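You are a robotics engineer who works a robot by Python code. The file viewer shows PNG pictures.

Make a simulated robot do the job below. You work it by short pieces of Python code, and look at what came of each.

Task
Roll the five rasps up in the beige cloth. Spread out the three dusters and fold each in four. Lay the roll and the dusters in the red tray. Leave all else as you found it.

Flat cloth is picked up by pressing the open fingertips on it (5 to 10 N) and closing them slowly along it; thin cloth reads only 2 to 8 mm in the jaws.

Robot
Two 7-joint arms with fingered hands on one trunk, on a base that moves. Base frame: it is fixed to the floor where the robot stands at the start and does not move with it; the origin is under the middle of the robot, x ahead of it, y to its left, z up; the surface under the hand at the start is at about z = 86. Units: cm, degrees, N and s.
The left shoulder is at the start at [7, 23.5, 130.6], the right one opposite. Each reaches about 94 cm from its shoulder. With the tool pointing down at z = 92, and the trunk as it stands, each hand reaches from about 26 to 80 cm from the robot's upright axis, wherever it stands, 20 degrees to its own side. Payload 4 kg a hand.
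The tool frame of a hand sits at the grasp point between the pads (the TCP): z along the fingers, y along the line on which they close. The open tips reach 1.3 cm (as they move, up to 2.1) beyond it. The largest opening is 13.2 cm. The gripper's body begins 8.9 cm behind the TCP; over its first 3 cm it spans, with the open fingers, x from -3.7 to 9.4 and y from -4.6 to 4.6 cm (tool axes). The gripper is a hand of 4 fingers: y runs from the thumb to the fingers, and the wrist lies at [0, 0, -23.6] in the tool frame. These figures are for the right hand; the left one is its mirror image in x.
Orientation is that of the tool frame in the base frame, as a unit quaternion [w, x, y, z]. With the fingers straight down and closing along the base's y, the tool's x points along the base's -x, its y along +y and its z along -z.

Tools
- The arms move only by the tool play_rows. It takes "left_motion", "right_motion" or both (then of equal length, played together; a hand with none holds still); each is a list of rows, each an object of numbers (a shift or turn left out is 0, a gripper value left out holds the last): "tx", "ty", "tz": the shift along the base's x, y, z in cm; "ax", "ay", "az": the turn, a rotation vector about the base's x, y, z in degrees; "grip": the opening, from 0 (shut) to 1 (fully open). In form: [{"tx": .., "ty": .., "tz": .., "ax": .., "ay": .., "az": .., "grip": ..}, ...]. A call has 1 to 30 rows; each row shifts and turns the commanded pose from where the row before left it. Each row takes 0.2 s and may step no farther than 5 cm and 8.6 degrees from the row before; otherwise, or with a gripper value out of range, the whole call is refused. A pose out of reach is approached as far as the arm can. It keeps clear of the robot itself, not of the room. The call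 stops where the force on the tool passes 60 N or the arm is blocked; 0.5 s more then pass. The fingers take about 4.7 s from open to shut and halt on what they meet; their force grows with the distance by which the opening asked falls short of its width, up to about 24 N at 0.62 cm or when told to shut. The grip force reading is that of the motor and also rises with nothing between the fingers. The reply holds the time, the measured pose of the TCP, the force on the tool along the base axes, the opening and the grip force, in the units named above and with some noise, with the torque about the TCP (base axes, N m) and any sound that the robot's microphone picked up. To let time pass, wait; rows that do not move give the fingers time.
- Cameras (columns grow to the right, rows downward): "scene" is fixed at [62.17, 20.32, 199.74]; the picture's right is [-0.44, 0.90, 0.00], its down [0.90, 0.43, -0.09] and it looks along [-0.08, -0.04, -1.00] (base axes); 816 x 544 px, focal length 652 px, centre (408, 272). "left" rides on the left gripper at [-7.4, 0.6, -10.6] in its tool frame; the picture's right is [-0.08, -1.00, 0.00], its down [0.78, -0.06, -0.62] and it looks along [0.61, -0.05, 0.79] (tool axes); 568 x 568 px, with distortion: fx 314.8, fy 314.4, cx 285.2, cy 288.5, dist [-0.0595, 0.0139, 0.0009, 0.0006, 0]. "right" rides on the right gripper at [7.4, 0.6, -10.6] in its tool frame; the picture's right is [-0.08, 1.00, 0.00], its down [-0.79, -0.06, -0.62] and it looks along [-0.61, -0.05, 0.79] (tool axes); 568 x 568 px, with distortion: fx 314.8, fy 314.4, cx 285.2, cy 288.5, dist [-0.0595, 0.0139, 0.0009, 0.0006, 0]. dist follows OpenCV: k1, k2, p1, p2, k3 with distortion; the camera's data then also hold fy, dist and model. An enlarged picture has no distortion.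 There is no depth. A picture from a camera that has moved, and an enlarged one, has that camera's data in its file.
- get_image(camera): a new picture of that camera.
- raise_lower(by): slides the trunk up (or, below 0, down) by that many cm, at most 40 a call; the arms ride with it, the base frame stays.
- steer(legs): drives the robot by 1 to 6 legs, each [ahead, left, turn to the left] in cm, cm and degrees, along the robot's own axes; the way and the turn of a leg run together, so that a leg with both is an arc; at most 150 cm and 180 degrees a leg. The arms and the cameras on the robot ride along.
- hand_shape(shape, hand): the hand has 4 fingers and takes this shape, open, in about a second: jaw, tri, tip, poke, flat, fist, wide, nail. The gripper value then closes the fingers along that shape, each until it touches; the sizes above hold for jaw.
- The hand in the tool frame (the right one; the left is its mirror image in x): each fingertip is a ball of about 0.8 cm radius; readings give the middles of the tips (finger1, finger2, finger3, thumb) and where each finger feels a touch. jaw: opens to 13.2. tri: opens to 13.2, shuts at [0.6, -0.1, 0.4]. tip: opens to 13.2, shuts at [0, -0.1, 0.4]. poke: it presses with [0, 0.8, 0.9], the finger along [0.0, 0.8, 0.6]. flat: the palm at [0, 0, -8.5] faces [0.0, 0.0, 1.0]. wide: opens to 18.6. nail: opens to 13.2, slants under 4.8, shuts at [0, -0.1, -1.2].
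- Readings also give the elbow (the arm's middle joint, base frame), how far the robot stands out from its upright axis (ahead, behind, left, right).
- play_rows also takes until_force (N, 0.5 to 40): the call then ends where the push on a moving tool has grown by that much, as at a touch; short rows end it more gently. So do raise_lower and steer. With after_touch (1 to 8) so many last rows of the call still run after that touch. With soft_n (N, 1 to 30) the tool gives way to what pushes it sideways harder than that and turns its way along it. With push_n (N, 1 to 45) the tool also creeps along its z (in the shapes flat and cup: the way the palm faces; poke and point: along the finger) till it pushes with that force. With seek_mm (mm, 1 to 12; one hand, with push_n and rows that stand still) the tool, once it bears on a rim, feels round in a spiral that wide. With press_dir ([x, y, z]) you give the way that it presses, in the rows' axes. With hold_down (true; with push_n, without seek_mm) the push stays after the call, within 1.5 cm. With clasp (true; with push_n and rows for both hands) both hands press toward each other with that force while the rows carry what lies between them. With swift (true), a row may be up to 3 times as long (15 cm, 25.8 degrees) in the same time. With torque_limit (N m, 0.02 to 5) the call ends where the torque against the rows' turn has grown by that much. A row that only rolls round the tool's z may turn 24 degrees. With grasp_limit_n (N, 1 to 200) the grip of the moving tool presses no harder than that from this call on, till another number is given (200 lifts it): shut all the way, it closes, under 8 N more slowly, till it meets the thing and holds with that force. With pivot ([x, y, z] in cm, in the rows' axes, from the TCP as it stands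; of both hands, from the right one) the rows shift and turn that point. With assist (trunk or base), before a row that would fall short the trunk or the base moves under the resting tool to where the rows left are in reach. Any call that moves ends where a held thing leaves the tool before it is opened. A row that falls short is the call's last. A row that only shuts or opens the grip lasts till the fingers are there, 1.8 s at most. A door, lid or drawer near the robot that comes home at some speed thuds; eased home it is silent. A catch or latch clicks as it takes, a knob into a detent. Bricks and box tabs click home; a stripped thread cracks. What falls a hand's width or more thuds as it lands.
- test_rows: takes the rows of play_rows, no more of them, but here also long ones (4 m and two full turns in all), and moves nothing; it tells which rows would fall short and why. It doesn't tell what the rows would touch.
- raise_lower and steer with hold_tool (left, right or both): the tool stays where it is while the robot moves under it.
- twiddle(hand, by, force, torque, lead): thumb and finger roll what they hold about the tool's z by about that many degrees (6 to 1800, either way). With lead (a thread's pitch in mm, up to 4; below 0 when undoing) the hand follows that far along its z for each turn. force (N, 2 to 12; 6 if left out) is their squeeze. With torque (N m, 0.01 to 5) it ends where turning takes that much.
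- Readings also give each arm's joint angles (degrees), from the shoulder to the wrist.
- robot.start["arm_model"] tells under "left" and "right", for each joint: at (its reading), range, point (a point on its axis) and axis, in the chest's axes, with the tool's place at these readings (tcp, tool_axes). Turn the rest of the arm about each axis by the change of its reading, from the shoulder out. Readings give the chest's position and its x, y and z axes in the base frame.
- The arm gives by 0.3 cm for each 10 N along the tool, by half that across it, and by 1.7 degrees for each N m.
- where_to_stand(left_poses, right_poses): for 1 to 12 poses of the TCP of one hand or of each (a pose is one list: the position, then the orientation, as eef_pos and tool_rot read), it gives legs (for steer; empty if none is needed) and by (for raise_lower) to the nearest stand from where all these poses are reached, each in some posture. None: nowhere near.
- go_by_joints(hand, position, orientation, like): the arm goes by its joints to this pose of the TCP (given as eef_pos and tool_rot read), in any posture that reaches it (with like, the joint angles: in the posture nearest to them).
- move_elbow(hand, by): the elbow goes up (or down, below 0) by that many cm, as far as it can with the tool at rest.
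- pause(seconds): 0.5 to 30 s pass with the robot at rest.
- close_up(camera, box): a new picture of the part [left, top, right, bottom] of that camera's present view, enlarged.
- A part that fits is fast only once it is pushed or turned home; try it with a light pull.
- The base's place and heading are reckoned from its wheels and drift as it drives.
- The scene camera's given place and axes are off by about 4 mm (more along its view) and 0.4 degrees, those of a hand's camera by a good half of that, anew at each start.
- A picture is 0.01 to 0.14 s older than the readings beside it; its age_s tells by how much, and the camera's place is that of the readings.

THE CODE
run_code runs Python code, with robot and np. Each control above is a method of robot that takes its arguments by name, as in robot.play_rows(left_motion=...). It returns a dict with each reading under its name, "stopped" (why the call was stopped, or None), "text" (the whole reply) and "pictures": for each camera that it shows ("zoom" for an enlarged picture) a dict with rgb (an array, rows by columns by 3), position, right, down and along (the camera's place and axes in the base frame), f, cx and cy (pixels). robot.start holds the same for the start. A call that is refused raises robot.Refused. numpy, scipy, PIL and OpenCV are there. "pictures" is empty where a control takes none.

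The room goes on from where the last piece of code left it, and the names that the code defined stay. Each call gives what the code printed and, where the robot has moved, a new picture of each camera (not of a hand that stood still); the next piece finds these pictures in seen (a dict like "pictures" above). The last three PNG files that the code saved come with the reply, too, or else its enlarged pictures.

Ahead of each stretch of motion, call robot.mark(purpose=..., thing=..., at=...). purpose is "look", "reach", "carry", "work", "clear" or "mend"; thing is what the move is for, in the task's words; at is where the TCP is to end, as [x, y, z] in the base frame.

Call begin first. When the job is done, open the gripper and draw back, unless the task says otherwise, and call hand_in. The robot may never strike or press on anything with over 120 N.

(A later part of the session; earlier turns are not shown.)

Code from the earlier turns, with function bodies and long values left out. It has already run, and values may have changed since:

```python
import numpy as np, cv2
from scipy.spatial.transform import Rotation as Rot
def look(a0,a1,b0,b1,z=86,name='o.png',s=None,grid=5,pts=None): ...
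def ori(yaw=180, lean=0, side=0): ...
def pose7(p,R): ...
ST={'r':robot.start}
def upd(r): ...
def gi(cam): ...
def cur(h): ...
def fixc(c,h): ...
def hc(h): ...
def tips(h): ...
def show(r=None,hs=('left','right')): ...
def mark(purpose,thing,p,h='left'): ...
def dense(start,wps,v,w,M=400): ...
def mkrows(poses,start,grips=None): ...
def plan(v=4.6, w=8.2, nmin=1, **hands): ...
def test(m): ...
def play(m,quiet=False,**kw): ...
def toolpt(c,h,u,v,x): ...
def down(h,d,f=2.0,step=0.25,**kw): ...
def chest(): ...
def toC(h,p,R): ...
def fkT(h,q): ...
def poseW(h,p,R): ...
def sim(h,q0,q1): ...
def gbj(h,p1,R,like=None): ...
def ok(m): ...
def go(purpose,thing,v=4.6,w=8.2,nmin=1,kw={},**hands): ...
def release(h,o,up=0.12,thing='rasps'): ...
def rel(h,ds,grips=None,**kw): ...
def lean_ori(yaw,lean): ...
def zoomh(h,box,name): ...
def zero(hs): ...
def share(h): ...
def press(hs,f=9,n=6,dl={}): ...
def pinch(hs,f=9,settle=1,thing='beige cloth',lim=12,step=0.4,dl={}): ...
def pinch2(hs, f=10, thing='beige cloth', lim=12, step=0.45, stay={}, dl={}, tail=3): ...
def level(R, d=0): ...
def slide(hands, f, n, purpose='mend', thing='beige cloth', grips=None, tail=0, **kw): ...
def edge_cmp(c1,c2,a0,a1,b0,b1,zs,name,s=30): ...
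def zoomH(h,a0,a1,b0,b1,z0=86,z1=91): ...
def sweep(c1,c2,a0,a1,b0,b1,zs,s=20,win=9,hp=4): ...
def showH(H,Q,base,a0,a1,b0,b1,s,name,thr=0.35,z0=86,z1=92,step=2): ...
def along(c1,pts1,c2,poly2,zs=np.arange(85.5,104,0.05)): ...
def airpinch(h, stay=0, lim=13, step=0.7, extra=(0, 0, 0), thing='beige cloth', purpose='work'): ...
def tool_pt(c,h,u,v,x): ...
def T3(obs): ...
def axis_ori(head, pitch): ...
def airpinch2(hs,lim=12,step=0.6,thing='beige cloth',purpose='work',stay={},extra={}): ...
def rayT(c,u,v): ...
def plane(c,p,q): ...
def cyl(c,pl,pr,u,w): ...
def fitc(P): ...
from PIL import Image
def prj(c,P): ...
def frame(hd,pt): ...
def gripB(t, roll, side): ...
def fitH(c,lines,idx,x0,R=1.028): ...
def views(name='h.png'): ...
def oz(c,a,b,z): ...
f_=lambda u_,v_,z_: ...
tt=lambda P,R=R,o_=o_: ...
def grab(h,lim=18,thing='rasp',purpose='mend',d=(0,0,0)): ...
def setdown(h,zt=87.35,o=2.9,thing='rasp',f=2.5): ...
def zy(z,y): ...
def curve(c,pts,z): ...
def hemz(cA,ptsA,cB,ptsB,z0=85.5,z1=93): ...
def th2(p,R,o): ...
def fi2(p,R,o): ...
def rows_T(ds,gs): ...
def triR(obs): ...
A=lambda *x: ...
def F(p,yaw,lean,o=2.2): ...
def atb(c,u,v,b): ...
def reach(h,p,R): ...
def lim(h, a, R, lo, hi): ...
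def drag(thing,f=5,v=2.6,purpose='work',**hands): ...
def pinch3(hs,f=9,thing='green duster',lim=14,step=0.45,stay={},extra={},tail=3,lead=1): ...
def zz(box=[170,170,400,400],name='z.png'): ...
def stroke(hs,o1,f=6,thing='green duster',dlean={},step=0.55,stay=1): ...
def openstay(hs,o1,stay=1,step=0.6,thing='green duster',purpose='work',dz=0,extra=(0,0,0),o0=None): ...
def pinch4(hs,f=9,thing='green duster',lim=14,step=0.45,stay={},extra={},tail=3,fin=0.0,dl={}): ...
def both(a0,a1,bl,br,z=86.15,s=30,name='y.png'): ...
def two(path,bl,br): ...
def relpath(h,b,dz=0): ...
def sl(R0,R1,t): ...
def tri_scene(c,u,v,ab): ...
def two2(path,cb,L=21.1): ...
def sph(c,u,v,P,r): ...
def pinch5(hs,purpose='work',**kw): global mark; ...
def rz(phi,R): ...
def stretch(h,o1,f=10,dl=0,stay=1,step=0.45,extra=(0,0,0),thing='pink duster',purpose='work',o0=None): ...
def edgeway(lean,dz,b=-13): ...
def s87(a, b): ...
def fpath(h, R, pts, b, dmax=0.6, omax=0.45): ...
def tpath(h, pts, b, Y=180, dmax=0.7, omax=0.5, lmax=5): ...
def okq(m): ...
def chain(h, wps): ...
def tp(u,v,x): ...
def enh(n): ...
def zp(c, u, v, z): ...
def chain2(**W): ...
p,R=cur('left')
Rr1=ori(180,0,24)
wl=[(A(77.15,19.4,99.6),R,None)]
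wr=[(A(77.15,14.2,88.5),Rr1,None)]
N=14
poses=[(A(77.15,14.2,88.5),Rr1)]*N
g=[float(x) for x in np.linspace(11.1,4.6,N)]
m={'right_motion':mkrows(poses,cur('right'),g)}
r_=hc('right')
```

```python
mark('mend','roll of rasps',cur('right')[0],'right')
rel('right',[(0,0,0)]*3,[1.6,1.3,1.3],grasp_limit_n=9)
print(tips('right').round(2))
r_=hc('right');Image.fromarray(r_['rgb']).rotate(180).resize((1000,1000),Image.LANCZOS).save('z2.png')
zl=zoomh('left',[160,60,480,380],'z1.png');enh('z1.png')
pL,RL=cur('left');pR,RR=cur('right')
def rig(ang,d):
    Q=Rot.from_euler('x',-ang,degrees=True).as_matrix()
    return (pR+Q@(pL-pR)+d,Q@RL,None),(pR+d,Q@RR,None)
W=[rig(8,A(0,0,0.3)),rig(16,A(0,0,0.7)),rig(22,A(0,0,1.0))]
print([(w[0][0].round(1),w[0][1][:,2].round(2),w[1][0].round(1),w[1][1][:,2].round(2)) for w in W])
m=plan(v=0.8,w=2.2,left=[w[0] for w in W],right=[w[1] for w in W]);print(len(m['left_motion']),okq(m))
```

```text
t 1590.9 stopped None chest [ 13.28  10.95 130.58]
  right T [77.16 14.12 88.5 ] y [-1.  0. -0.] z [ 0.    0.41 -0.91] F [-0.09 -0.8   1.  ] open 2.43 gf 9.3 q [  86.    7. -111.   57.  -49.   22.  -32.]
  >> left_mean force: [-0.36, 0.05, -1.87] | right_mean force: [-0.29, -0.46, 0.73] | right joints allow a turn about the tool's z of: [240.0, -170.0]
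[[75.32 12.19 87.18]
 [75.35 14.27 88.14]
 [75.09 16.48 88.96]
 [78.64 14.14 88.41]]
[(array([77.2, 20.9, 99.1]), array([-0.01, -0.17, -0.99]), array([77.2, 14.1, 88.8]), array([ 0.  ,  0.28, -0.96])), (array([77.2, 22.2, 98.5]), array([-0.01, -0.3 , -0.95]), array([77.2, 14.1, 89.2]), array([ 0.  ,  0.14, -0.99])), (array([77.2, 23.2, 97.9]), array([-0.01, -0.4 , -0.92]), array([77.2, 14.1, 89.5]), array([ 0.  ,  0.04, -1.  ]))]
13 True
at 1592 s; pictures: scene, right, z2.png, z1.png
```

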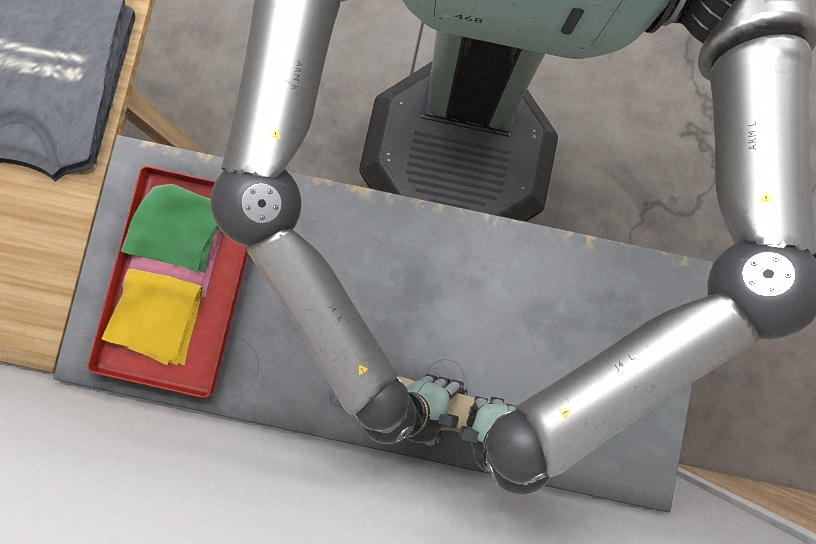

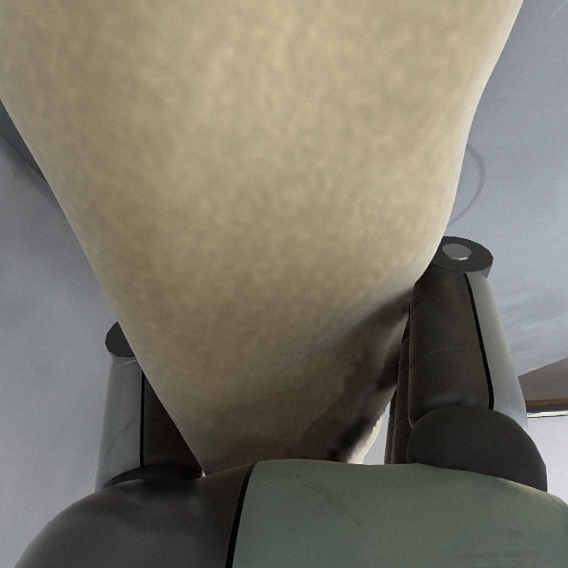

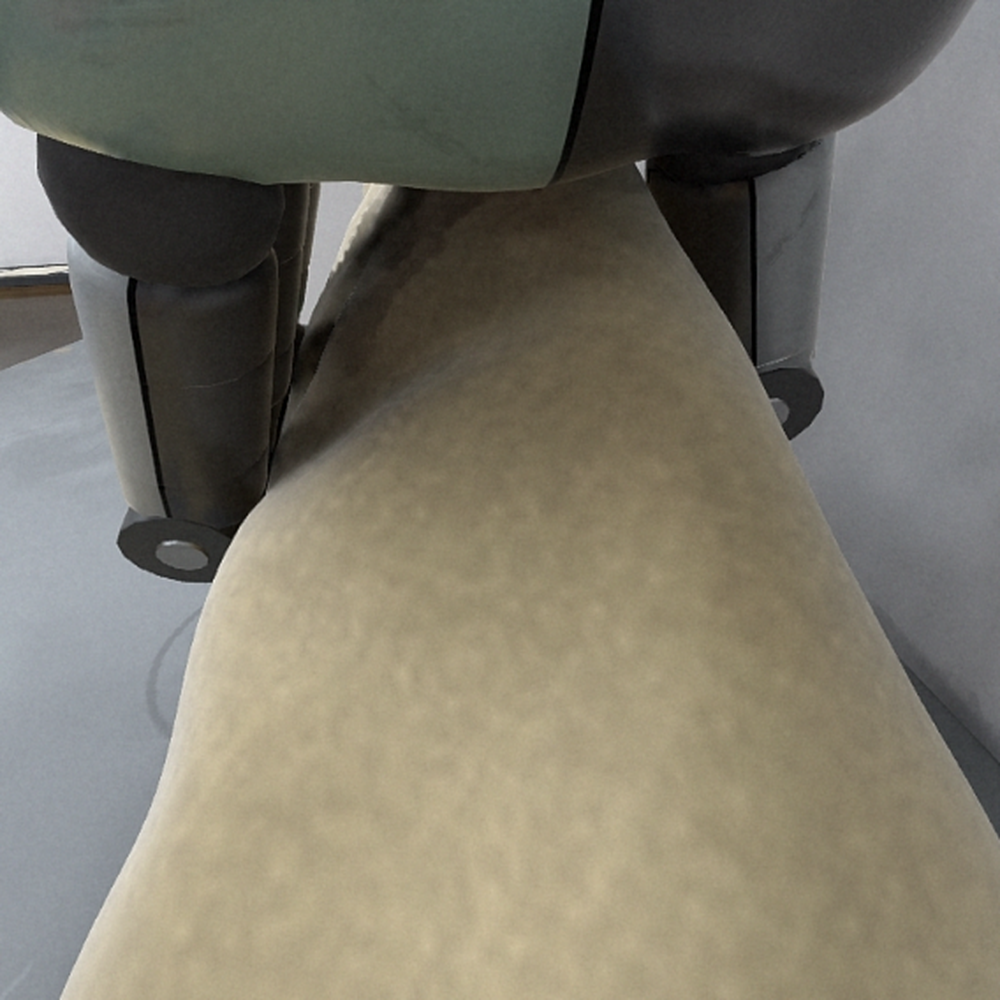

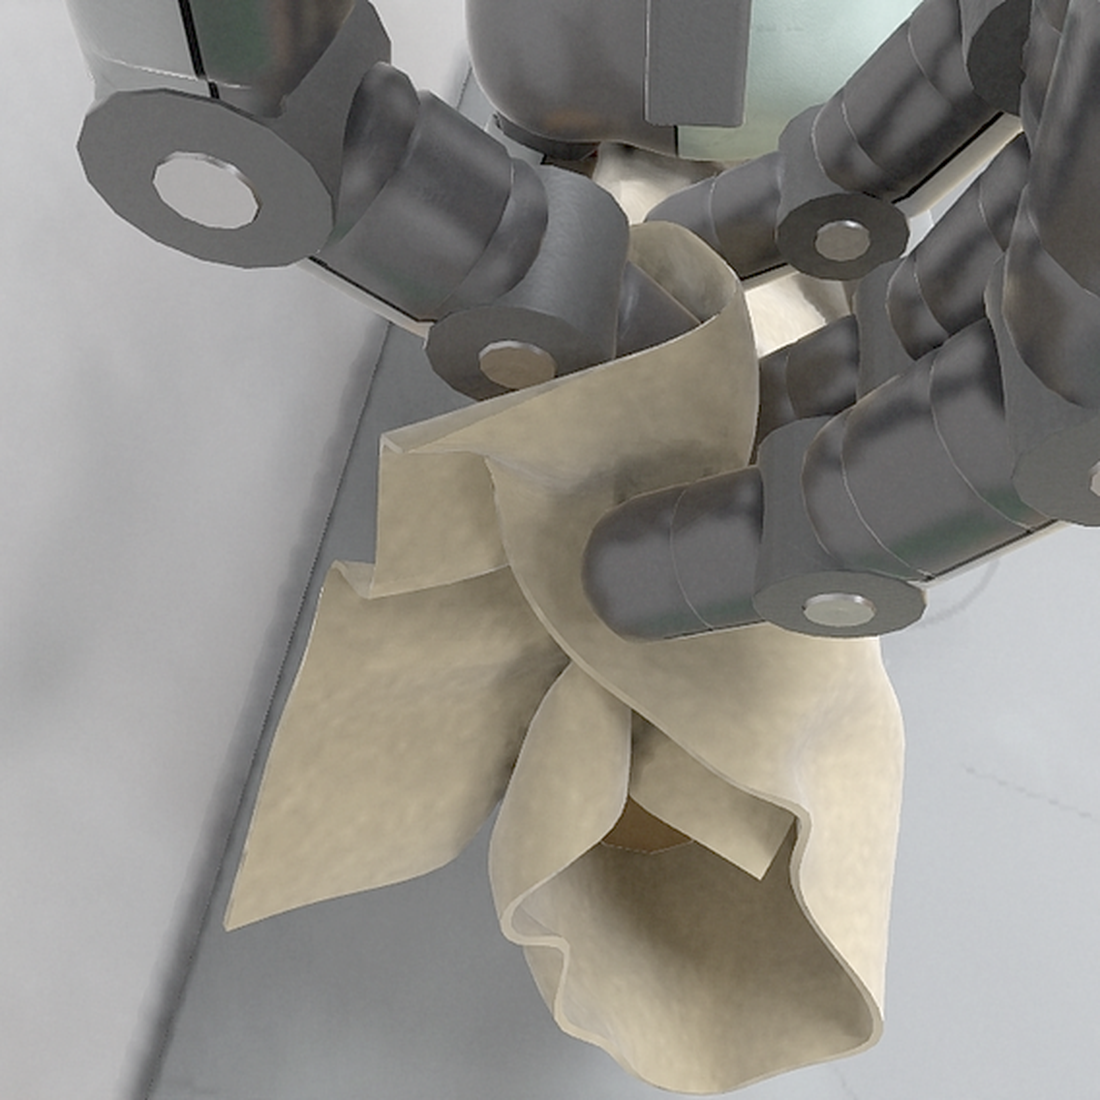

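```python
for k in m: m[k]+= [{'tz':0}]*3
mark('mend','roll of rasps',W[-1][1][0],'right');play(m)
print(tips('right').round(2),ST['r']['right_wrist_torque'],ST['r']['left_wrist_torque'])
r_=hc('right');Image.fromarray(r_['rgb']).rotate(180).resize((1000,1000),Image.LANCZOS).save('z2.png')
l_=hc('left');Image.fromarray(l_['rgb']).rotate(180).resize((1000,1000),Image.LANCZOS).save('z1.png')
look(66,88,-10,32,z=92,name='o1.png',grid=2)
```

```text
t 1596.3 stopped None chest [ 13.27  11.07 130.69]
  left T [77.14 23.23 97.86] y [-1.    0.01  0.01] z [-0.02 -0.41 -0.91] F [-0.34 -0.54 -0.8 ] open 0.0 gf 15.5 q [  97.   31. -110.   74.  -58.   28.  -42.]
  right T [77.16 14.06 89.55] y [-1.   -0.   -0.01] z [ 0.01  0.04 -1.  ] F [ 0.24  0.15 -1.9 ] open 1.12 gf 0.7 q [  90.  -14. -125.   38.  -64.   28.  -31.]
  >> left_mean force: [-0.25, -0.24, -0.49] | right_mean force: [0.02, -0.19, -2.25] | left joints allow a turn about the tool's z of: [150.0, -230.0] | right joints allow a turn about the tool's z of: [220.0, -160.0]
[[75.7  11.84 88.94]
 [75.67 14.11 88.9 ]
 [75.53 16.37 89.18]
 [78.62 14.08 89.16]] [-0.02, 0.03, 0.02] [0.04, -0.07, 0.05]
at 1597 s; pictures: scene, right, left, z2.png, z1.png, o1.png
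```

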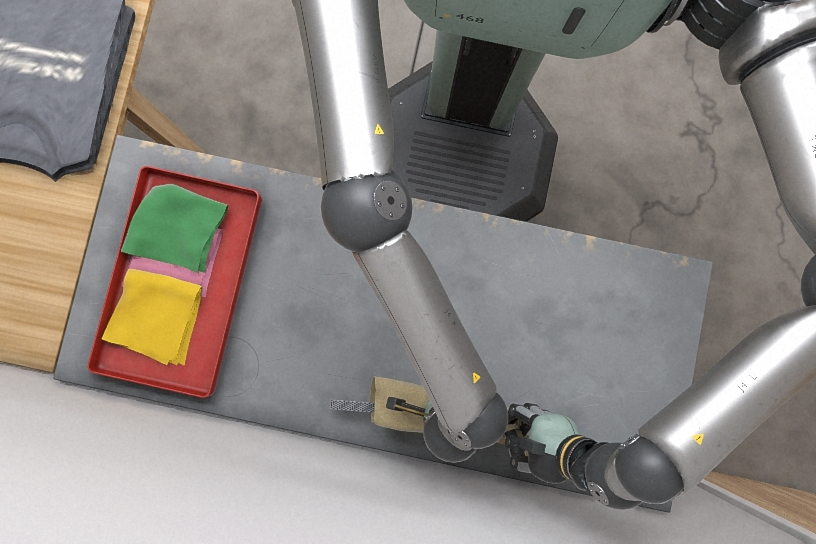

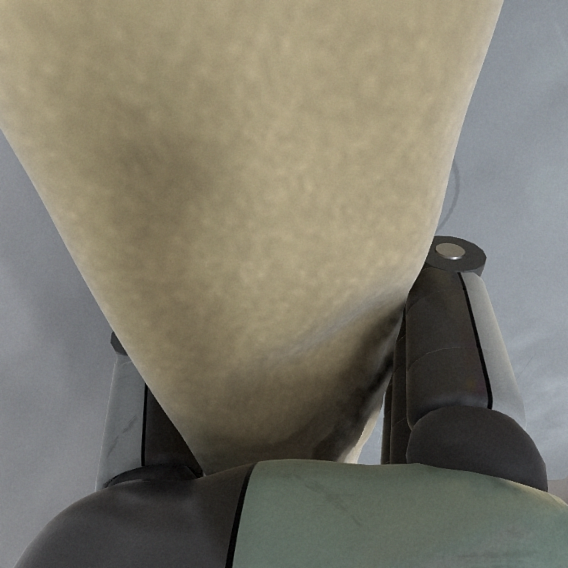

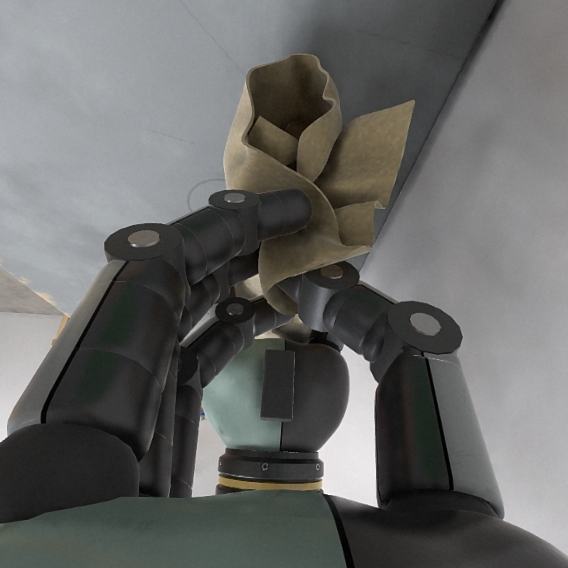

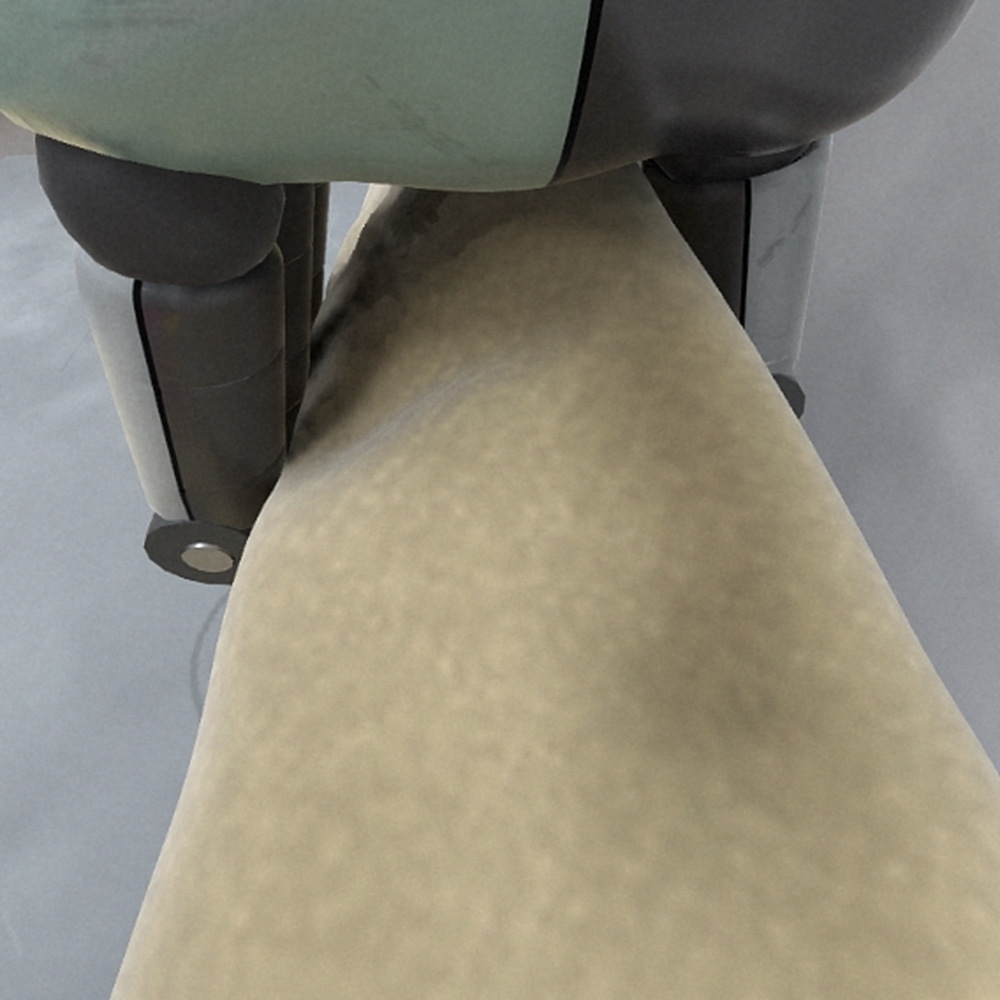

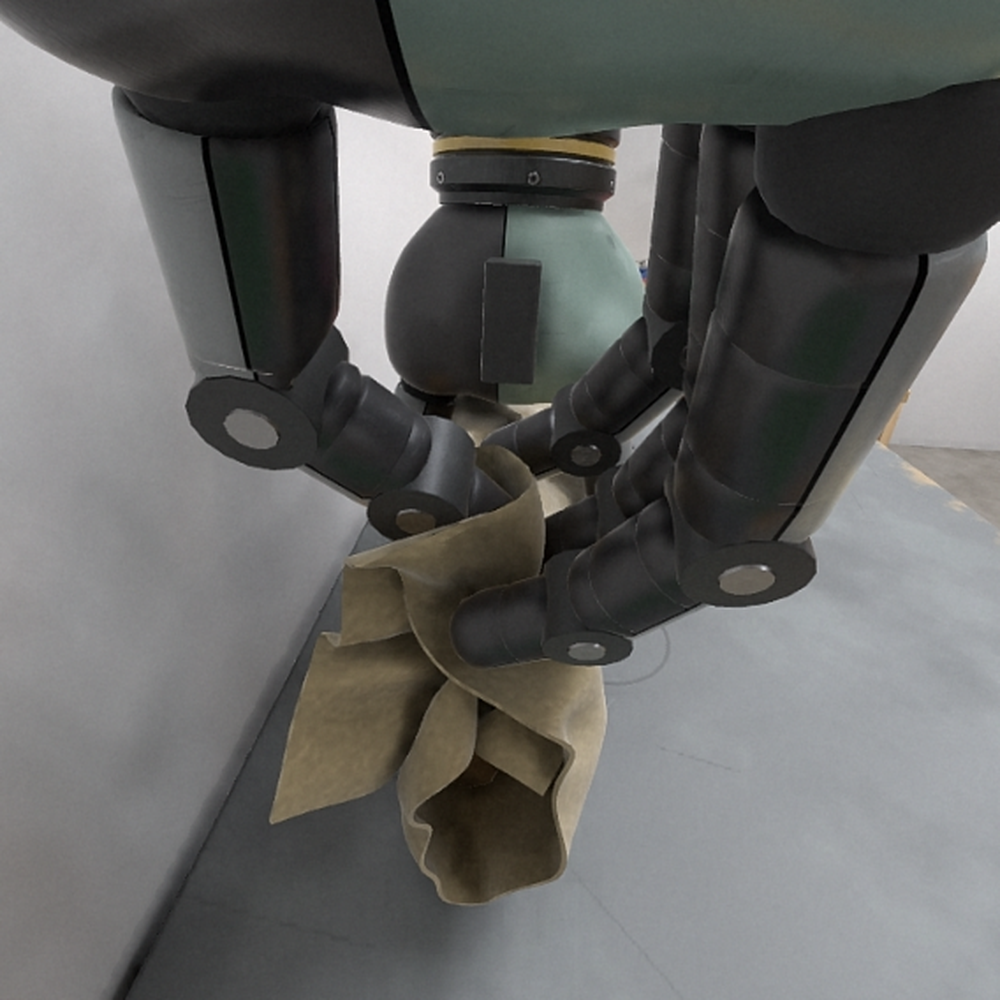

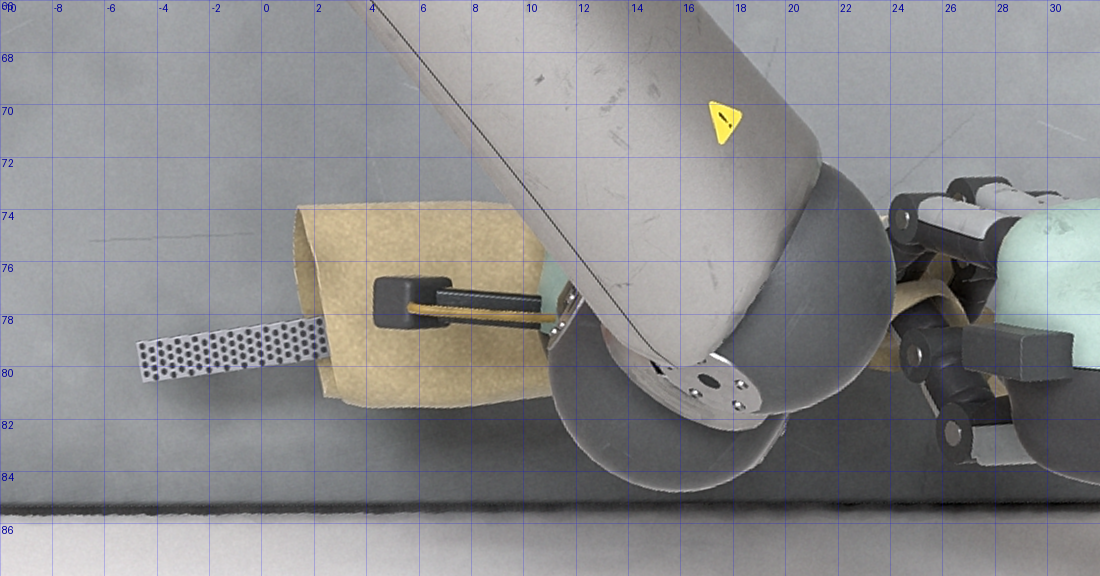

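```python
pL,RL=cur('left');pR,RR=cur('right')
m=plan(v=0.6,left=[(pL+A(0,-0.2,-1.9),RL,None)],right=[(A(77.2,14.0,87.65),ori(180,0,2),None)])
mark('mend','roll of rasps',A(77.2,14.0,87.65),'right');play(m,until_force=5)
N=15;pR,RR=cur('right');pL,RL=cur('left')
g=[float(x) for x in np.linspace(1.9,10.2,N)]
m={'right_motion':mkrows([(pR,RR)]*N,cur('right'),g),'left_motion':mkrows([(pL+A(0,0,-1.2*min(1,max(0,(i-4)/10))),RL) for i in range(N)],cur('left'),[None]*N)}
play(m)
print(tips('right').round(2))
r_=hc('right');Image.fromarray(r_['rgb']).rotate(180).resize((1000,1000),Image.LANCZOS).save('z2.png')
l_=hc('left');Image.fromarray(l_['rgb']).rotate(180).resize((1000,1000),Image.LANCZOS).save('z1.png')
look(66,88,-10,32,z=88,name='o1.png',grid=2)
```

```text
t 1598.8 stopped None chest [ 13.25  11.12 130.42]
  left T [77.1  23.09 95.96] y [-1.    0.01  0.01] z [-0.02 -0.41 -0.91] F [-0.32 -0.03 -0.7 ] open 0.0 gf 15.2 q [  95.   30. -110.   73.  -57.   27.  -42.]
  right T [77.18 14.13 87.61] y [-1.  0.  0.] z [-0.    0.03 -1.  ] F [-0.68  0.16 -2.7 ] open 1.31 gf 0.4 q [  88.  -17. -130.   34.  -62.   32.  -30.]
  >> left joints allow a turn about the tool's z of: [150.0, -230.0] | right joints allow a turn about the tool's z of: [210.0, -160.0]
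t 1603.2 stopped None chest [ 13.2   11.1  130.42]
  right T [77.16 14.14 87.61] y [-1.    0.    0.01] z [-0.01  0.03 -1.  ] F [-0.41 -0.42  0.5 ] open 8.72 gf 0.0 q [  88.  -17. -131.   33.  -62.   33.  -30.]
  left T [77.12 23.06 94.77] y [-1.    0.01  0.01] z [-0.02 -0.41 -0.91] F [-0.6  -0.37 -1.1 ] open 0.0 gf 15.3 q [  94.   30. -110.   72.  -56.   26.  -43.]
  >> left joints allow a turn about the tool's z of: [150.0, -230.0] | right joints allow a turn about the tool's z of: [210.0, -160.0]
[[71.75 11.85 86.98]
 [71.75 14.16 86.97]
 [71.86 16.5  87.15]
 [82.54 14.11 87.21]]
at 1603 s; pictures: scene, right, left, z2.png, z1.png, o1.png
```

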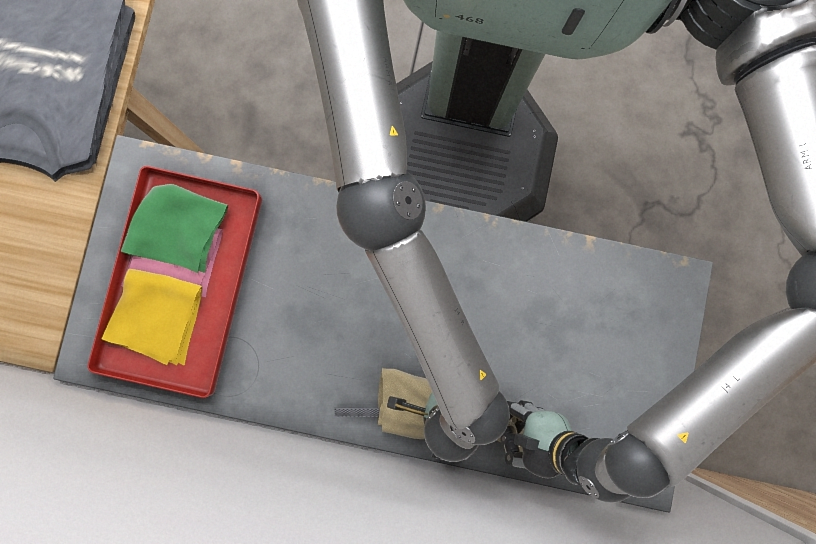

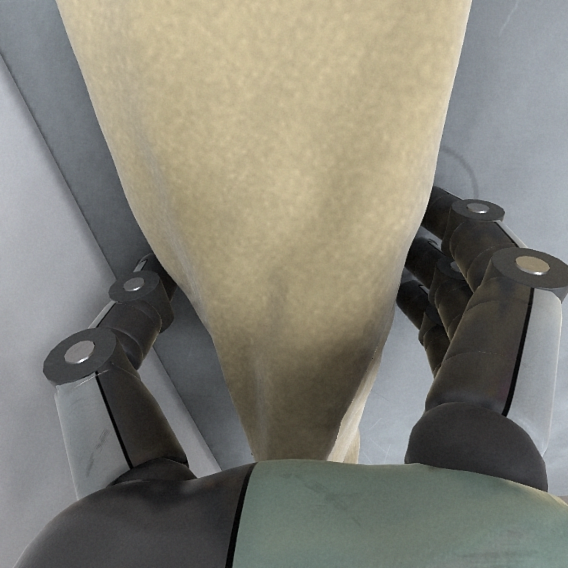

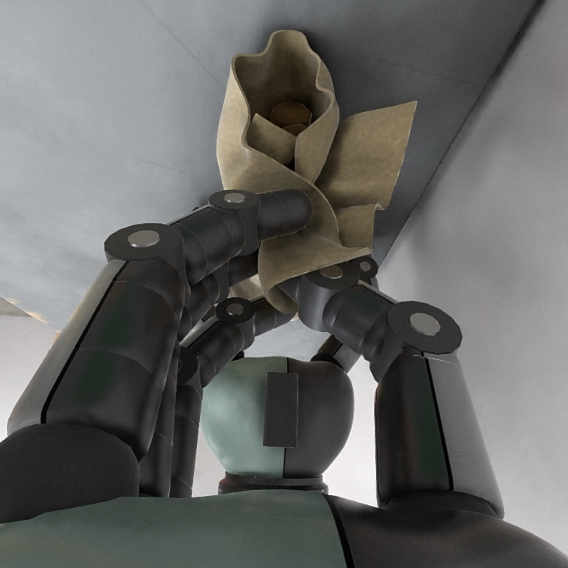

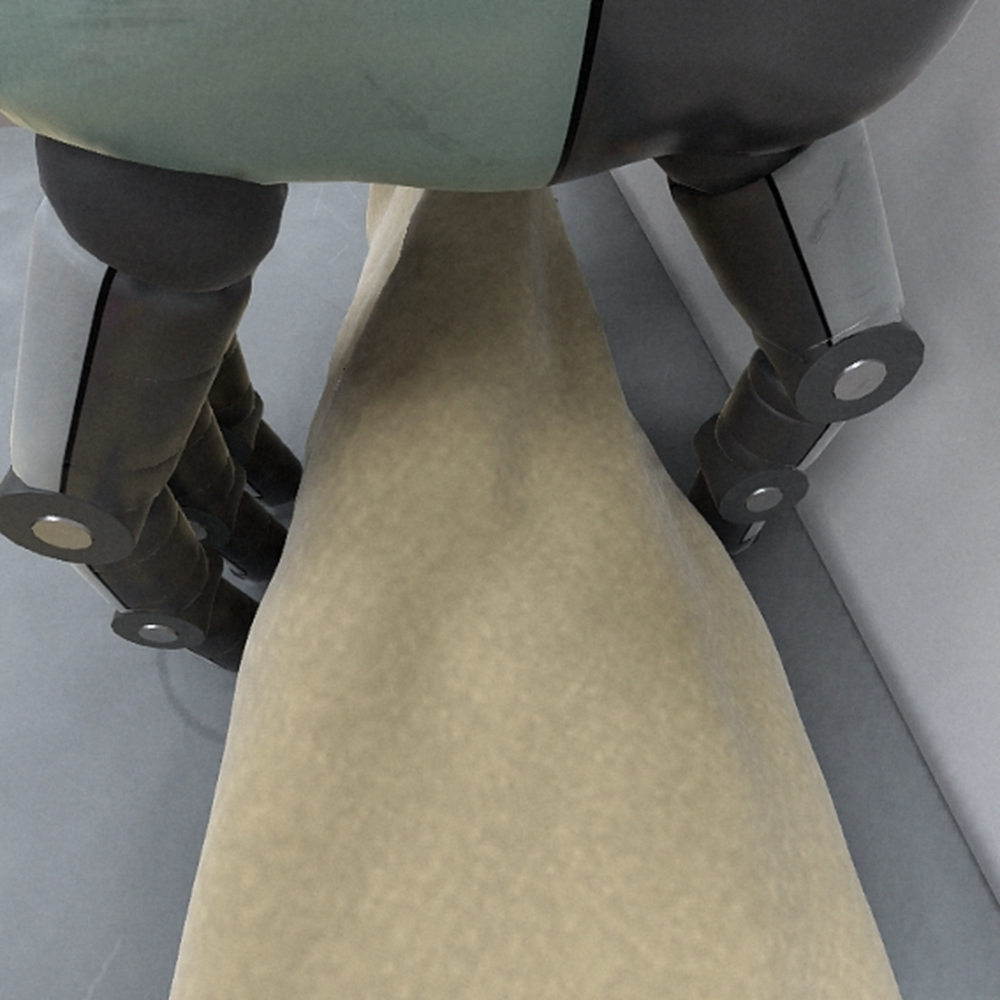

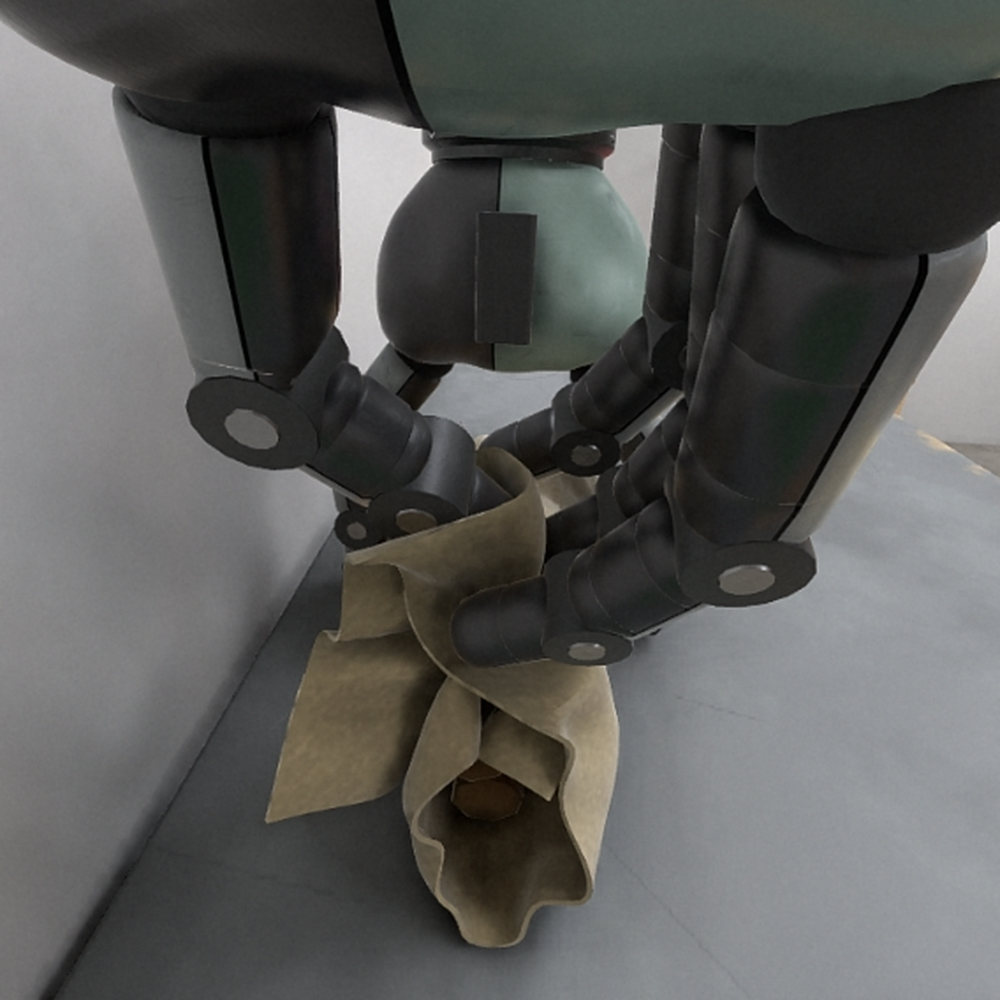

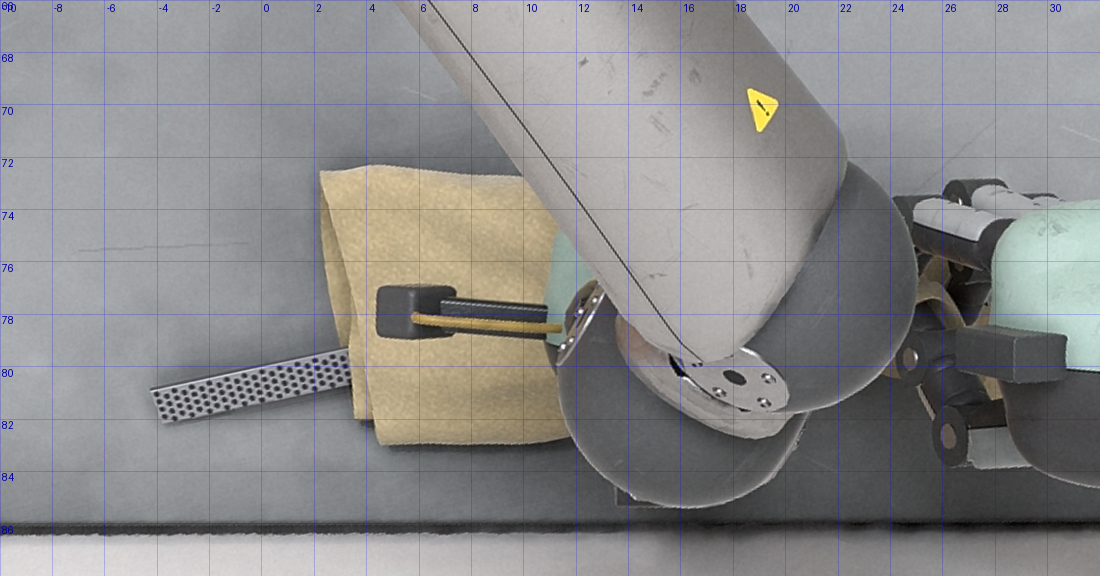

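```python
wr=[(A(77.2,13.2,90.5),ori(180,0,4),11.0),(A(77.4,6,94),ori(180,0,14),11.0),(A(78.5,-5,93.5),ori(182,0,30),9.5),(A(78.8,-7.5,91),ori(184,0,36),9.5)]
go('mend','rasp',v=2.5,w=5,right=wr)
look(66,88,-10,32,z=88,name='o1.png',grid=2)
r_=hc('right');Image.fromarray(r_['rgb']).rotate(180).resize((1000,1000),Image.LANCZOS).save('z1.png')
zr=zoomh('right',[210,190,390,370],'z2.png');enh('z2.png')
```

```text
t 1607.0 stopped None chest [ 13.25  10.92 130.41]
  right T [78.86 -7.47 91.02] y [-1.   -0.06 -0.05] z [ 0.    0.58 -0.81] F [-0.11 -1.31  0.6 ] open 9.4 gf 0.0 q [  88.   34. -113.   63.  -44.   38.  -53.]
  >> right joints allow a turn about the tool's z of: [250.0, -140.0]
at 1607 s; pictures: scene, right, o1.png, z1.png, z2.png
```

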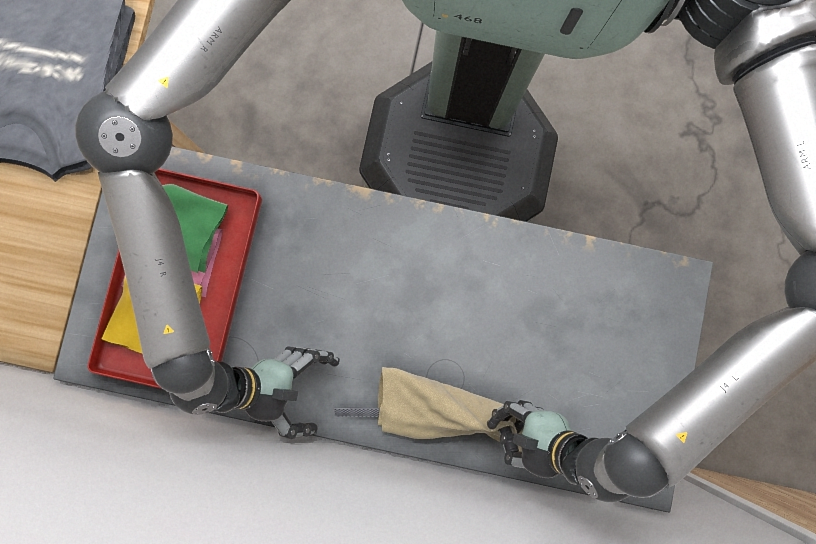

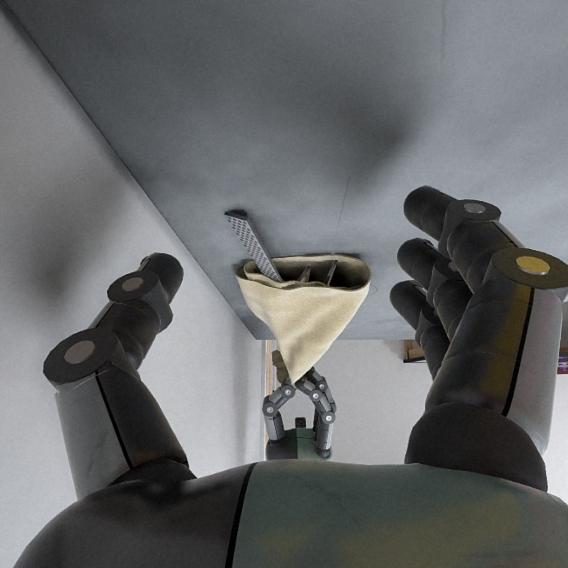

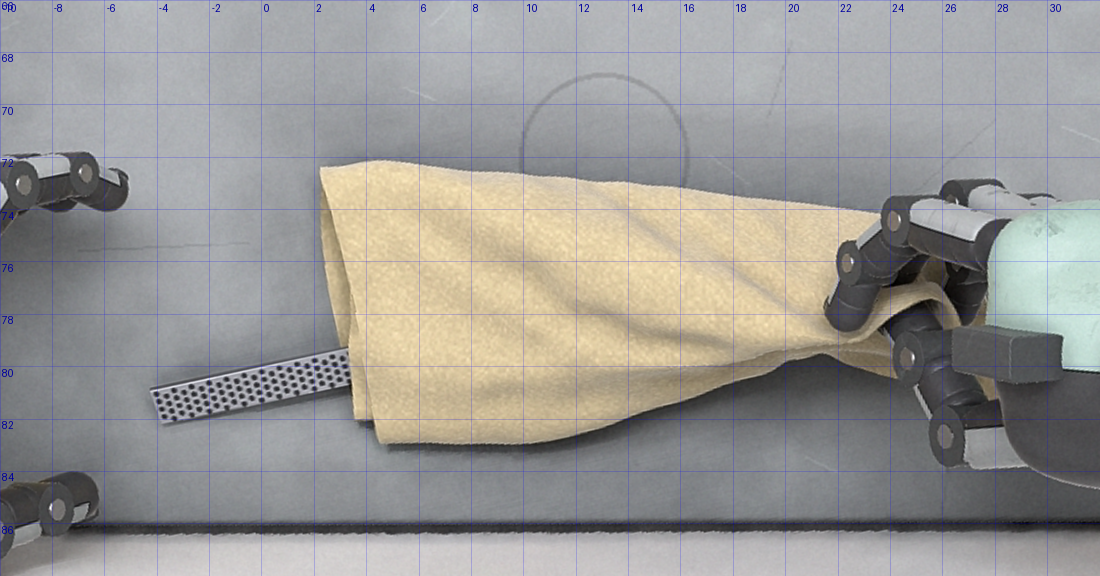

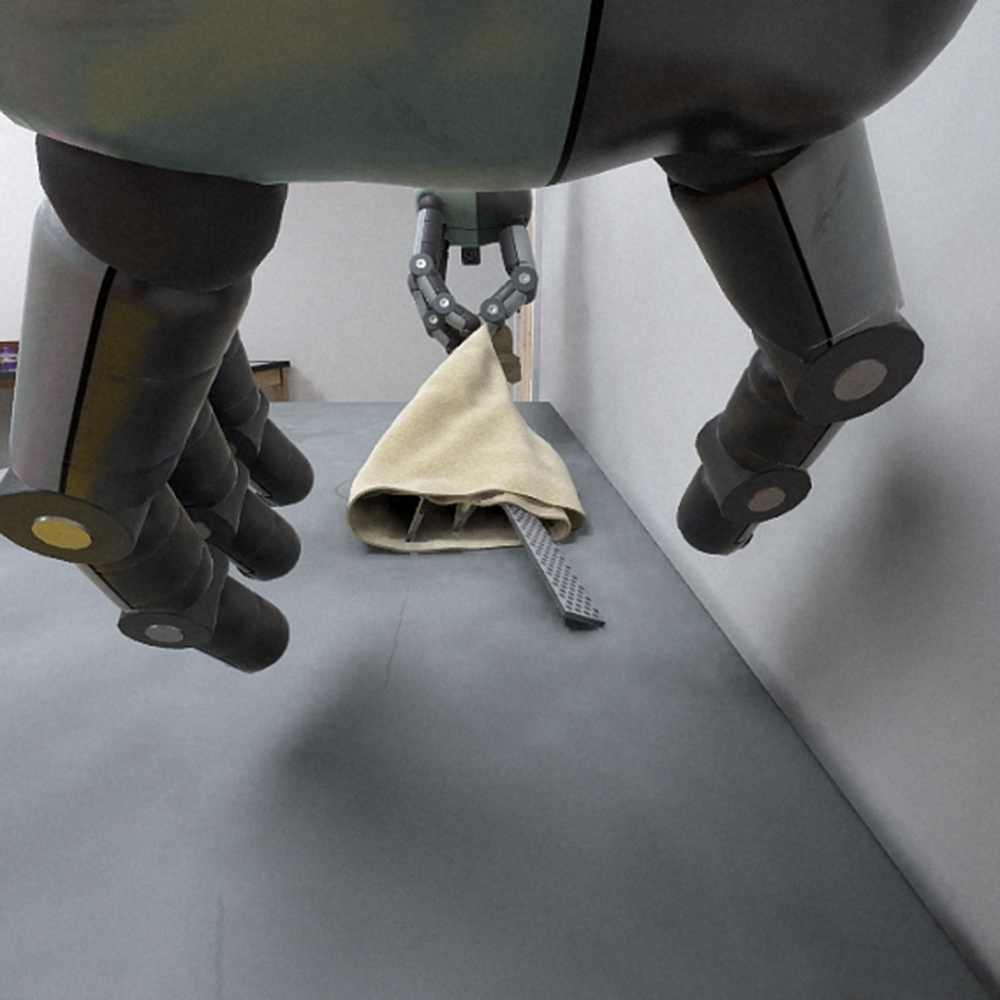

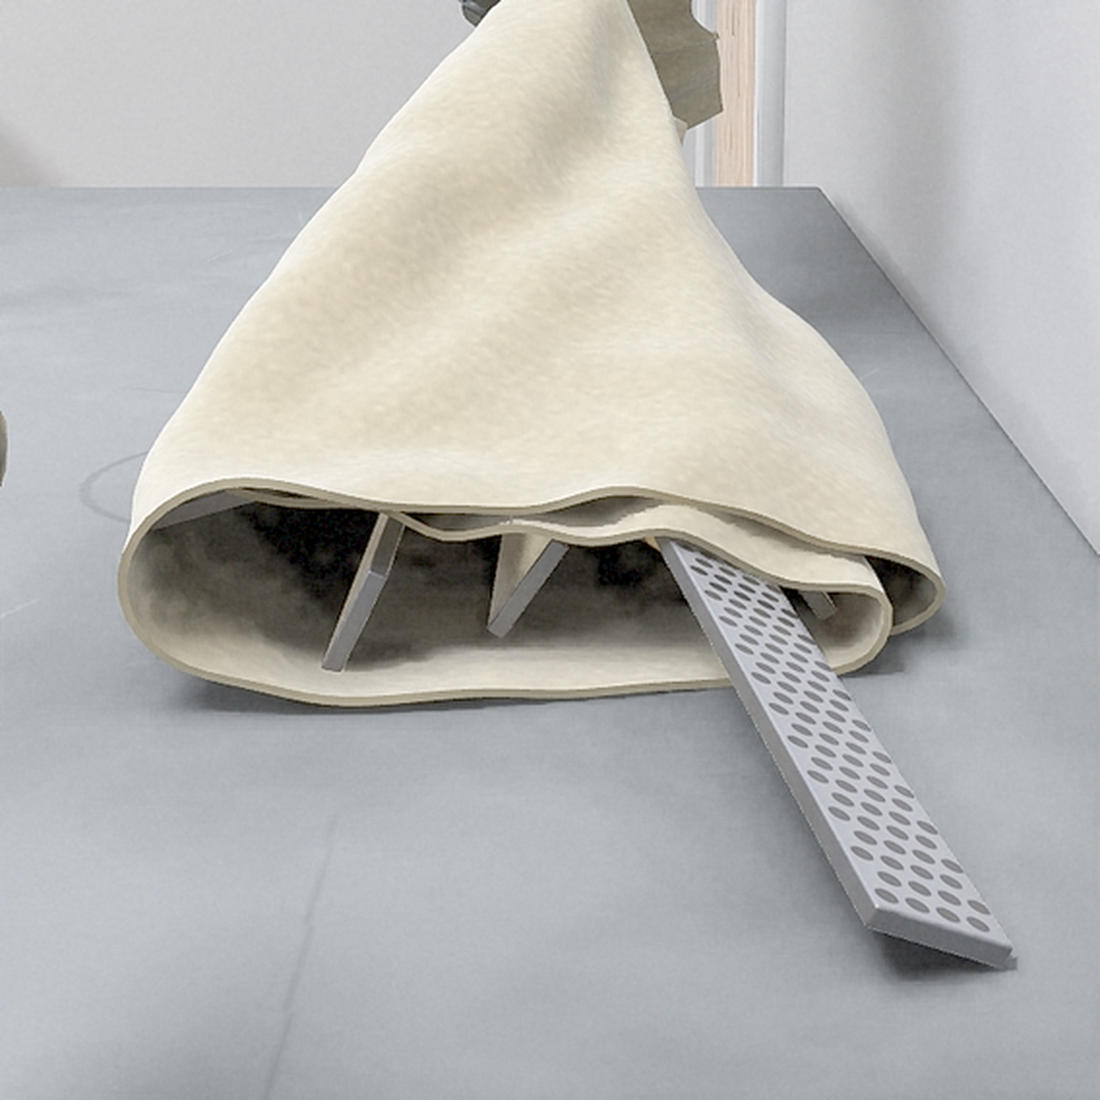

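```python
print(zp(zr,940,940,86.45),zp(zr,870,922,86.75),zp(zr,1008,962,86.1),'others',zp(zr,333,668,86.4),zp(zr,495,633,86.4),zp(zr,828,612,86.5),'hem',zp(zr,720,688,86.3))
Rp=ori(184,-9,34);o=10.4
tgt=th2(A(81.7,-5.9,87.0),Rp,o)
print(tgt, [(tgt+Rp@np.array([x,o/2+0.8,0.5])).round(1) for x in (2.3,0,-2.3)], 'cam',(tgt+Rp@np.array([8.5,0.6,-10.6])).round(1),'mcp',(tgt+Rp@np.array([0,-6.3,-4.7])).round(1),'wrist',(tgt+Rp@np.array([0,0,-23.6])).round(1))
go('mend','rasp',v=1.2,w=4,kw=dict(until_force=4),right=[(tgt+A(0,-0.5,1.2),Rp,o),(tgt,Rp,o)])
print(tips('right').round(2))
look(70,88,-12,12,z=86.8,name='o1.png',grid=2)
zr=zoomh('right',[60,170,380,490],'z2.png');enh('z2.png')
```

```text
[81.6 -4.  86.4] [81.  -4.2 86.8] [82.3 -3.8 86.1] others [75.   3.  86.4] [76.9  4.3 86.4] [81.5  4.8 86.5] hem [79.9  2.5 86.3]
[75.68 -6.76 87.99] [array([69.7, -9. , 86.9]), array([69.7, -7.1, 88.2]), array([69.6, -5.2, 89.5])] cam [ 76.8 -19.7  91.9] mcp [82.6 -8.7 91.2] wrist [ 79.2 -19.9 107.3]
t 1609.7 stopped None chest [ 13.21  10.93 130.42]
  right T [75.65 -6.72 88.13] y [-0.99 -0.1   0.1 ] z [-0.14  0.56 -0.82] F [-0.79 -0.73  2.2 ] open 10.23 gf 0.1 q [  86.   29. -117.   57.  -48.   45.  -54.]
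  >> right_touch: [-, -, -, [0.59, -6.92, 1.32]] | right joints allow a turn about the tool's z of: [250.0, -150.0]
[[69.76 -8.97 87.09]
 [69.69 -7.   88.36]
 [69.6  -5.23 89.68]
 [81.76 -5.89 87.12]]
at 1610 s; pictures: scene, right, o1.png, z2.png
```

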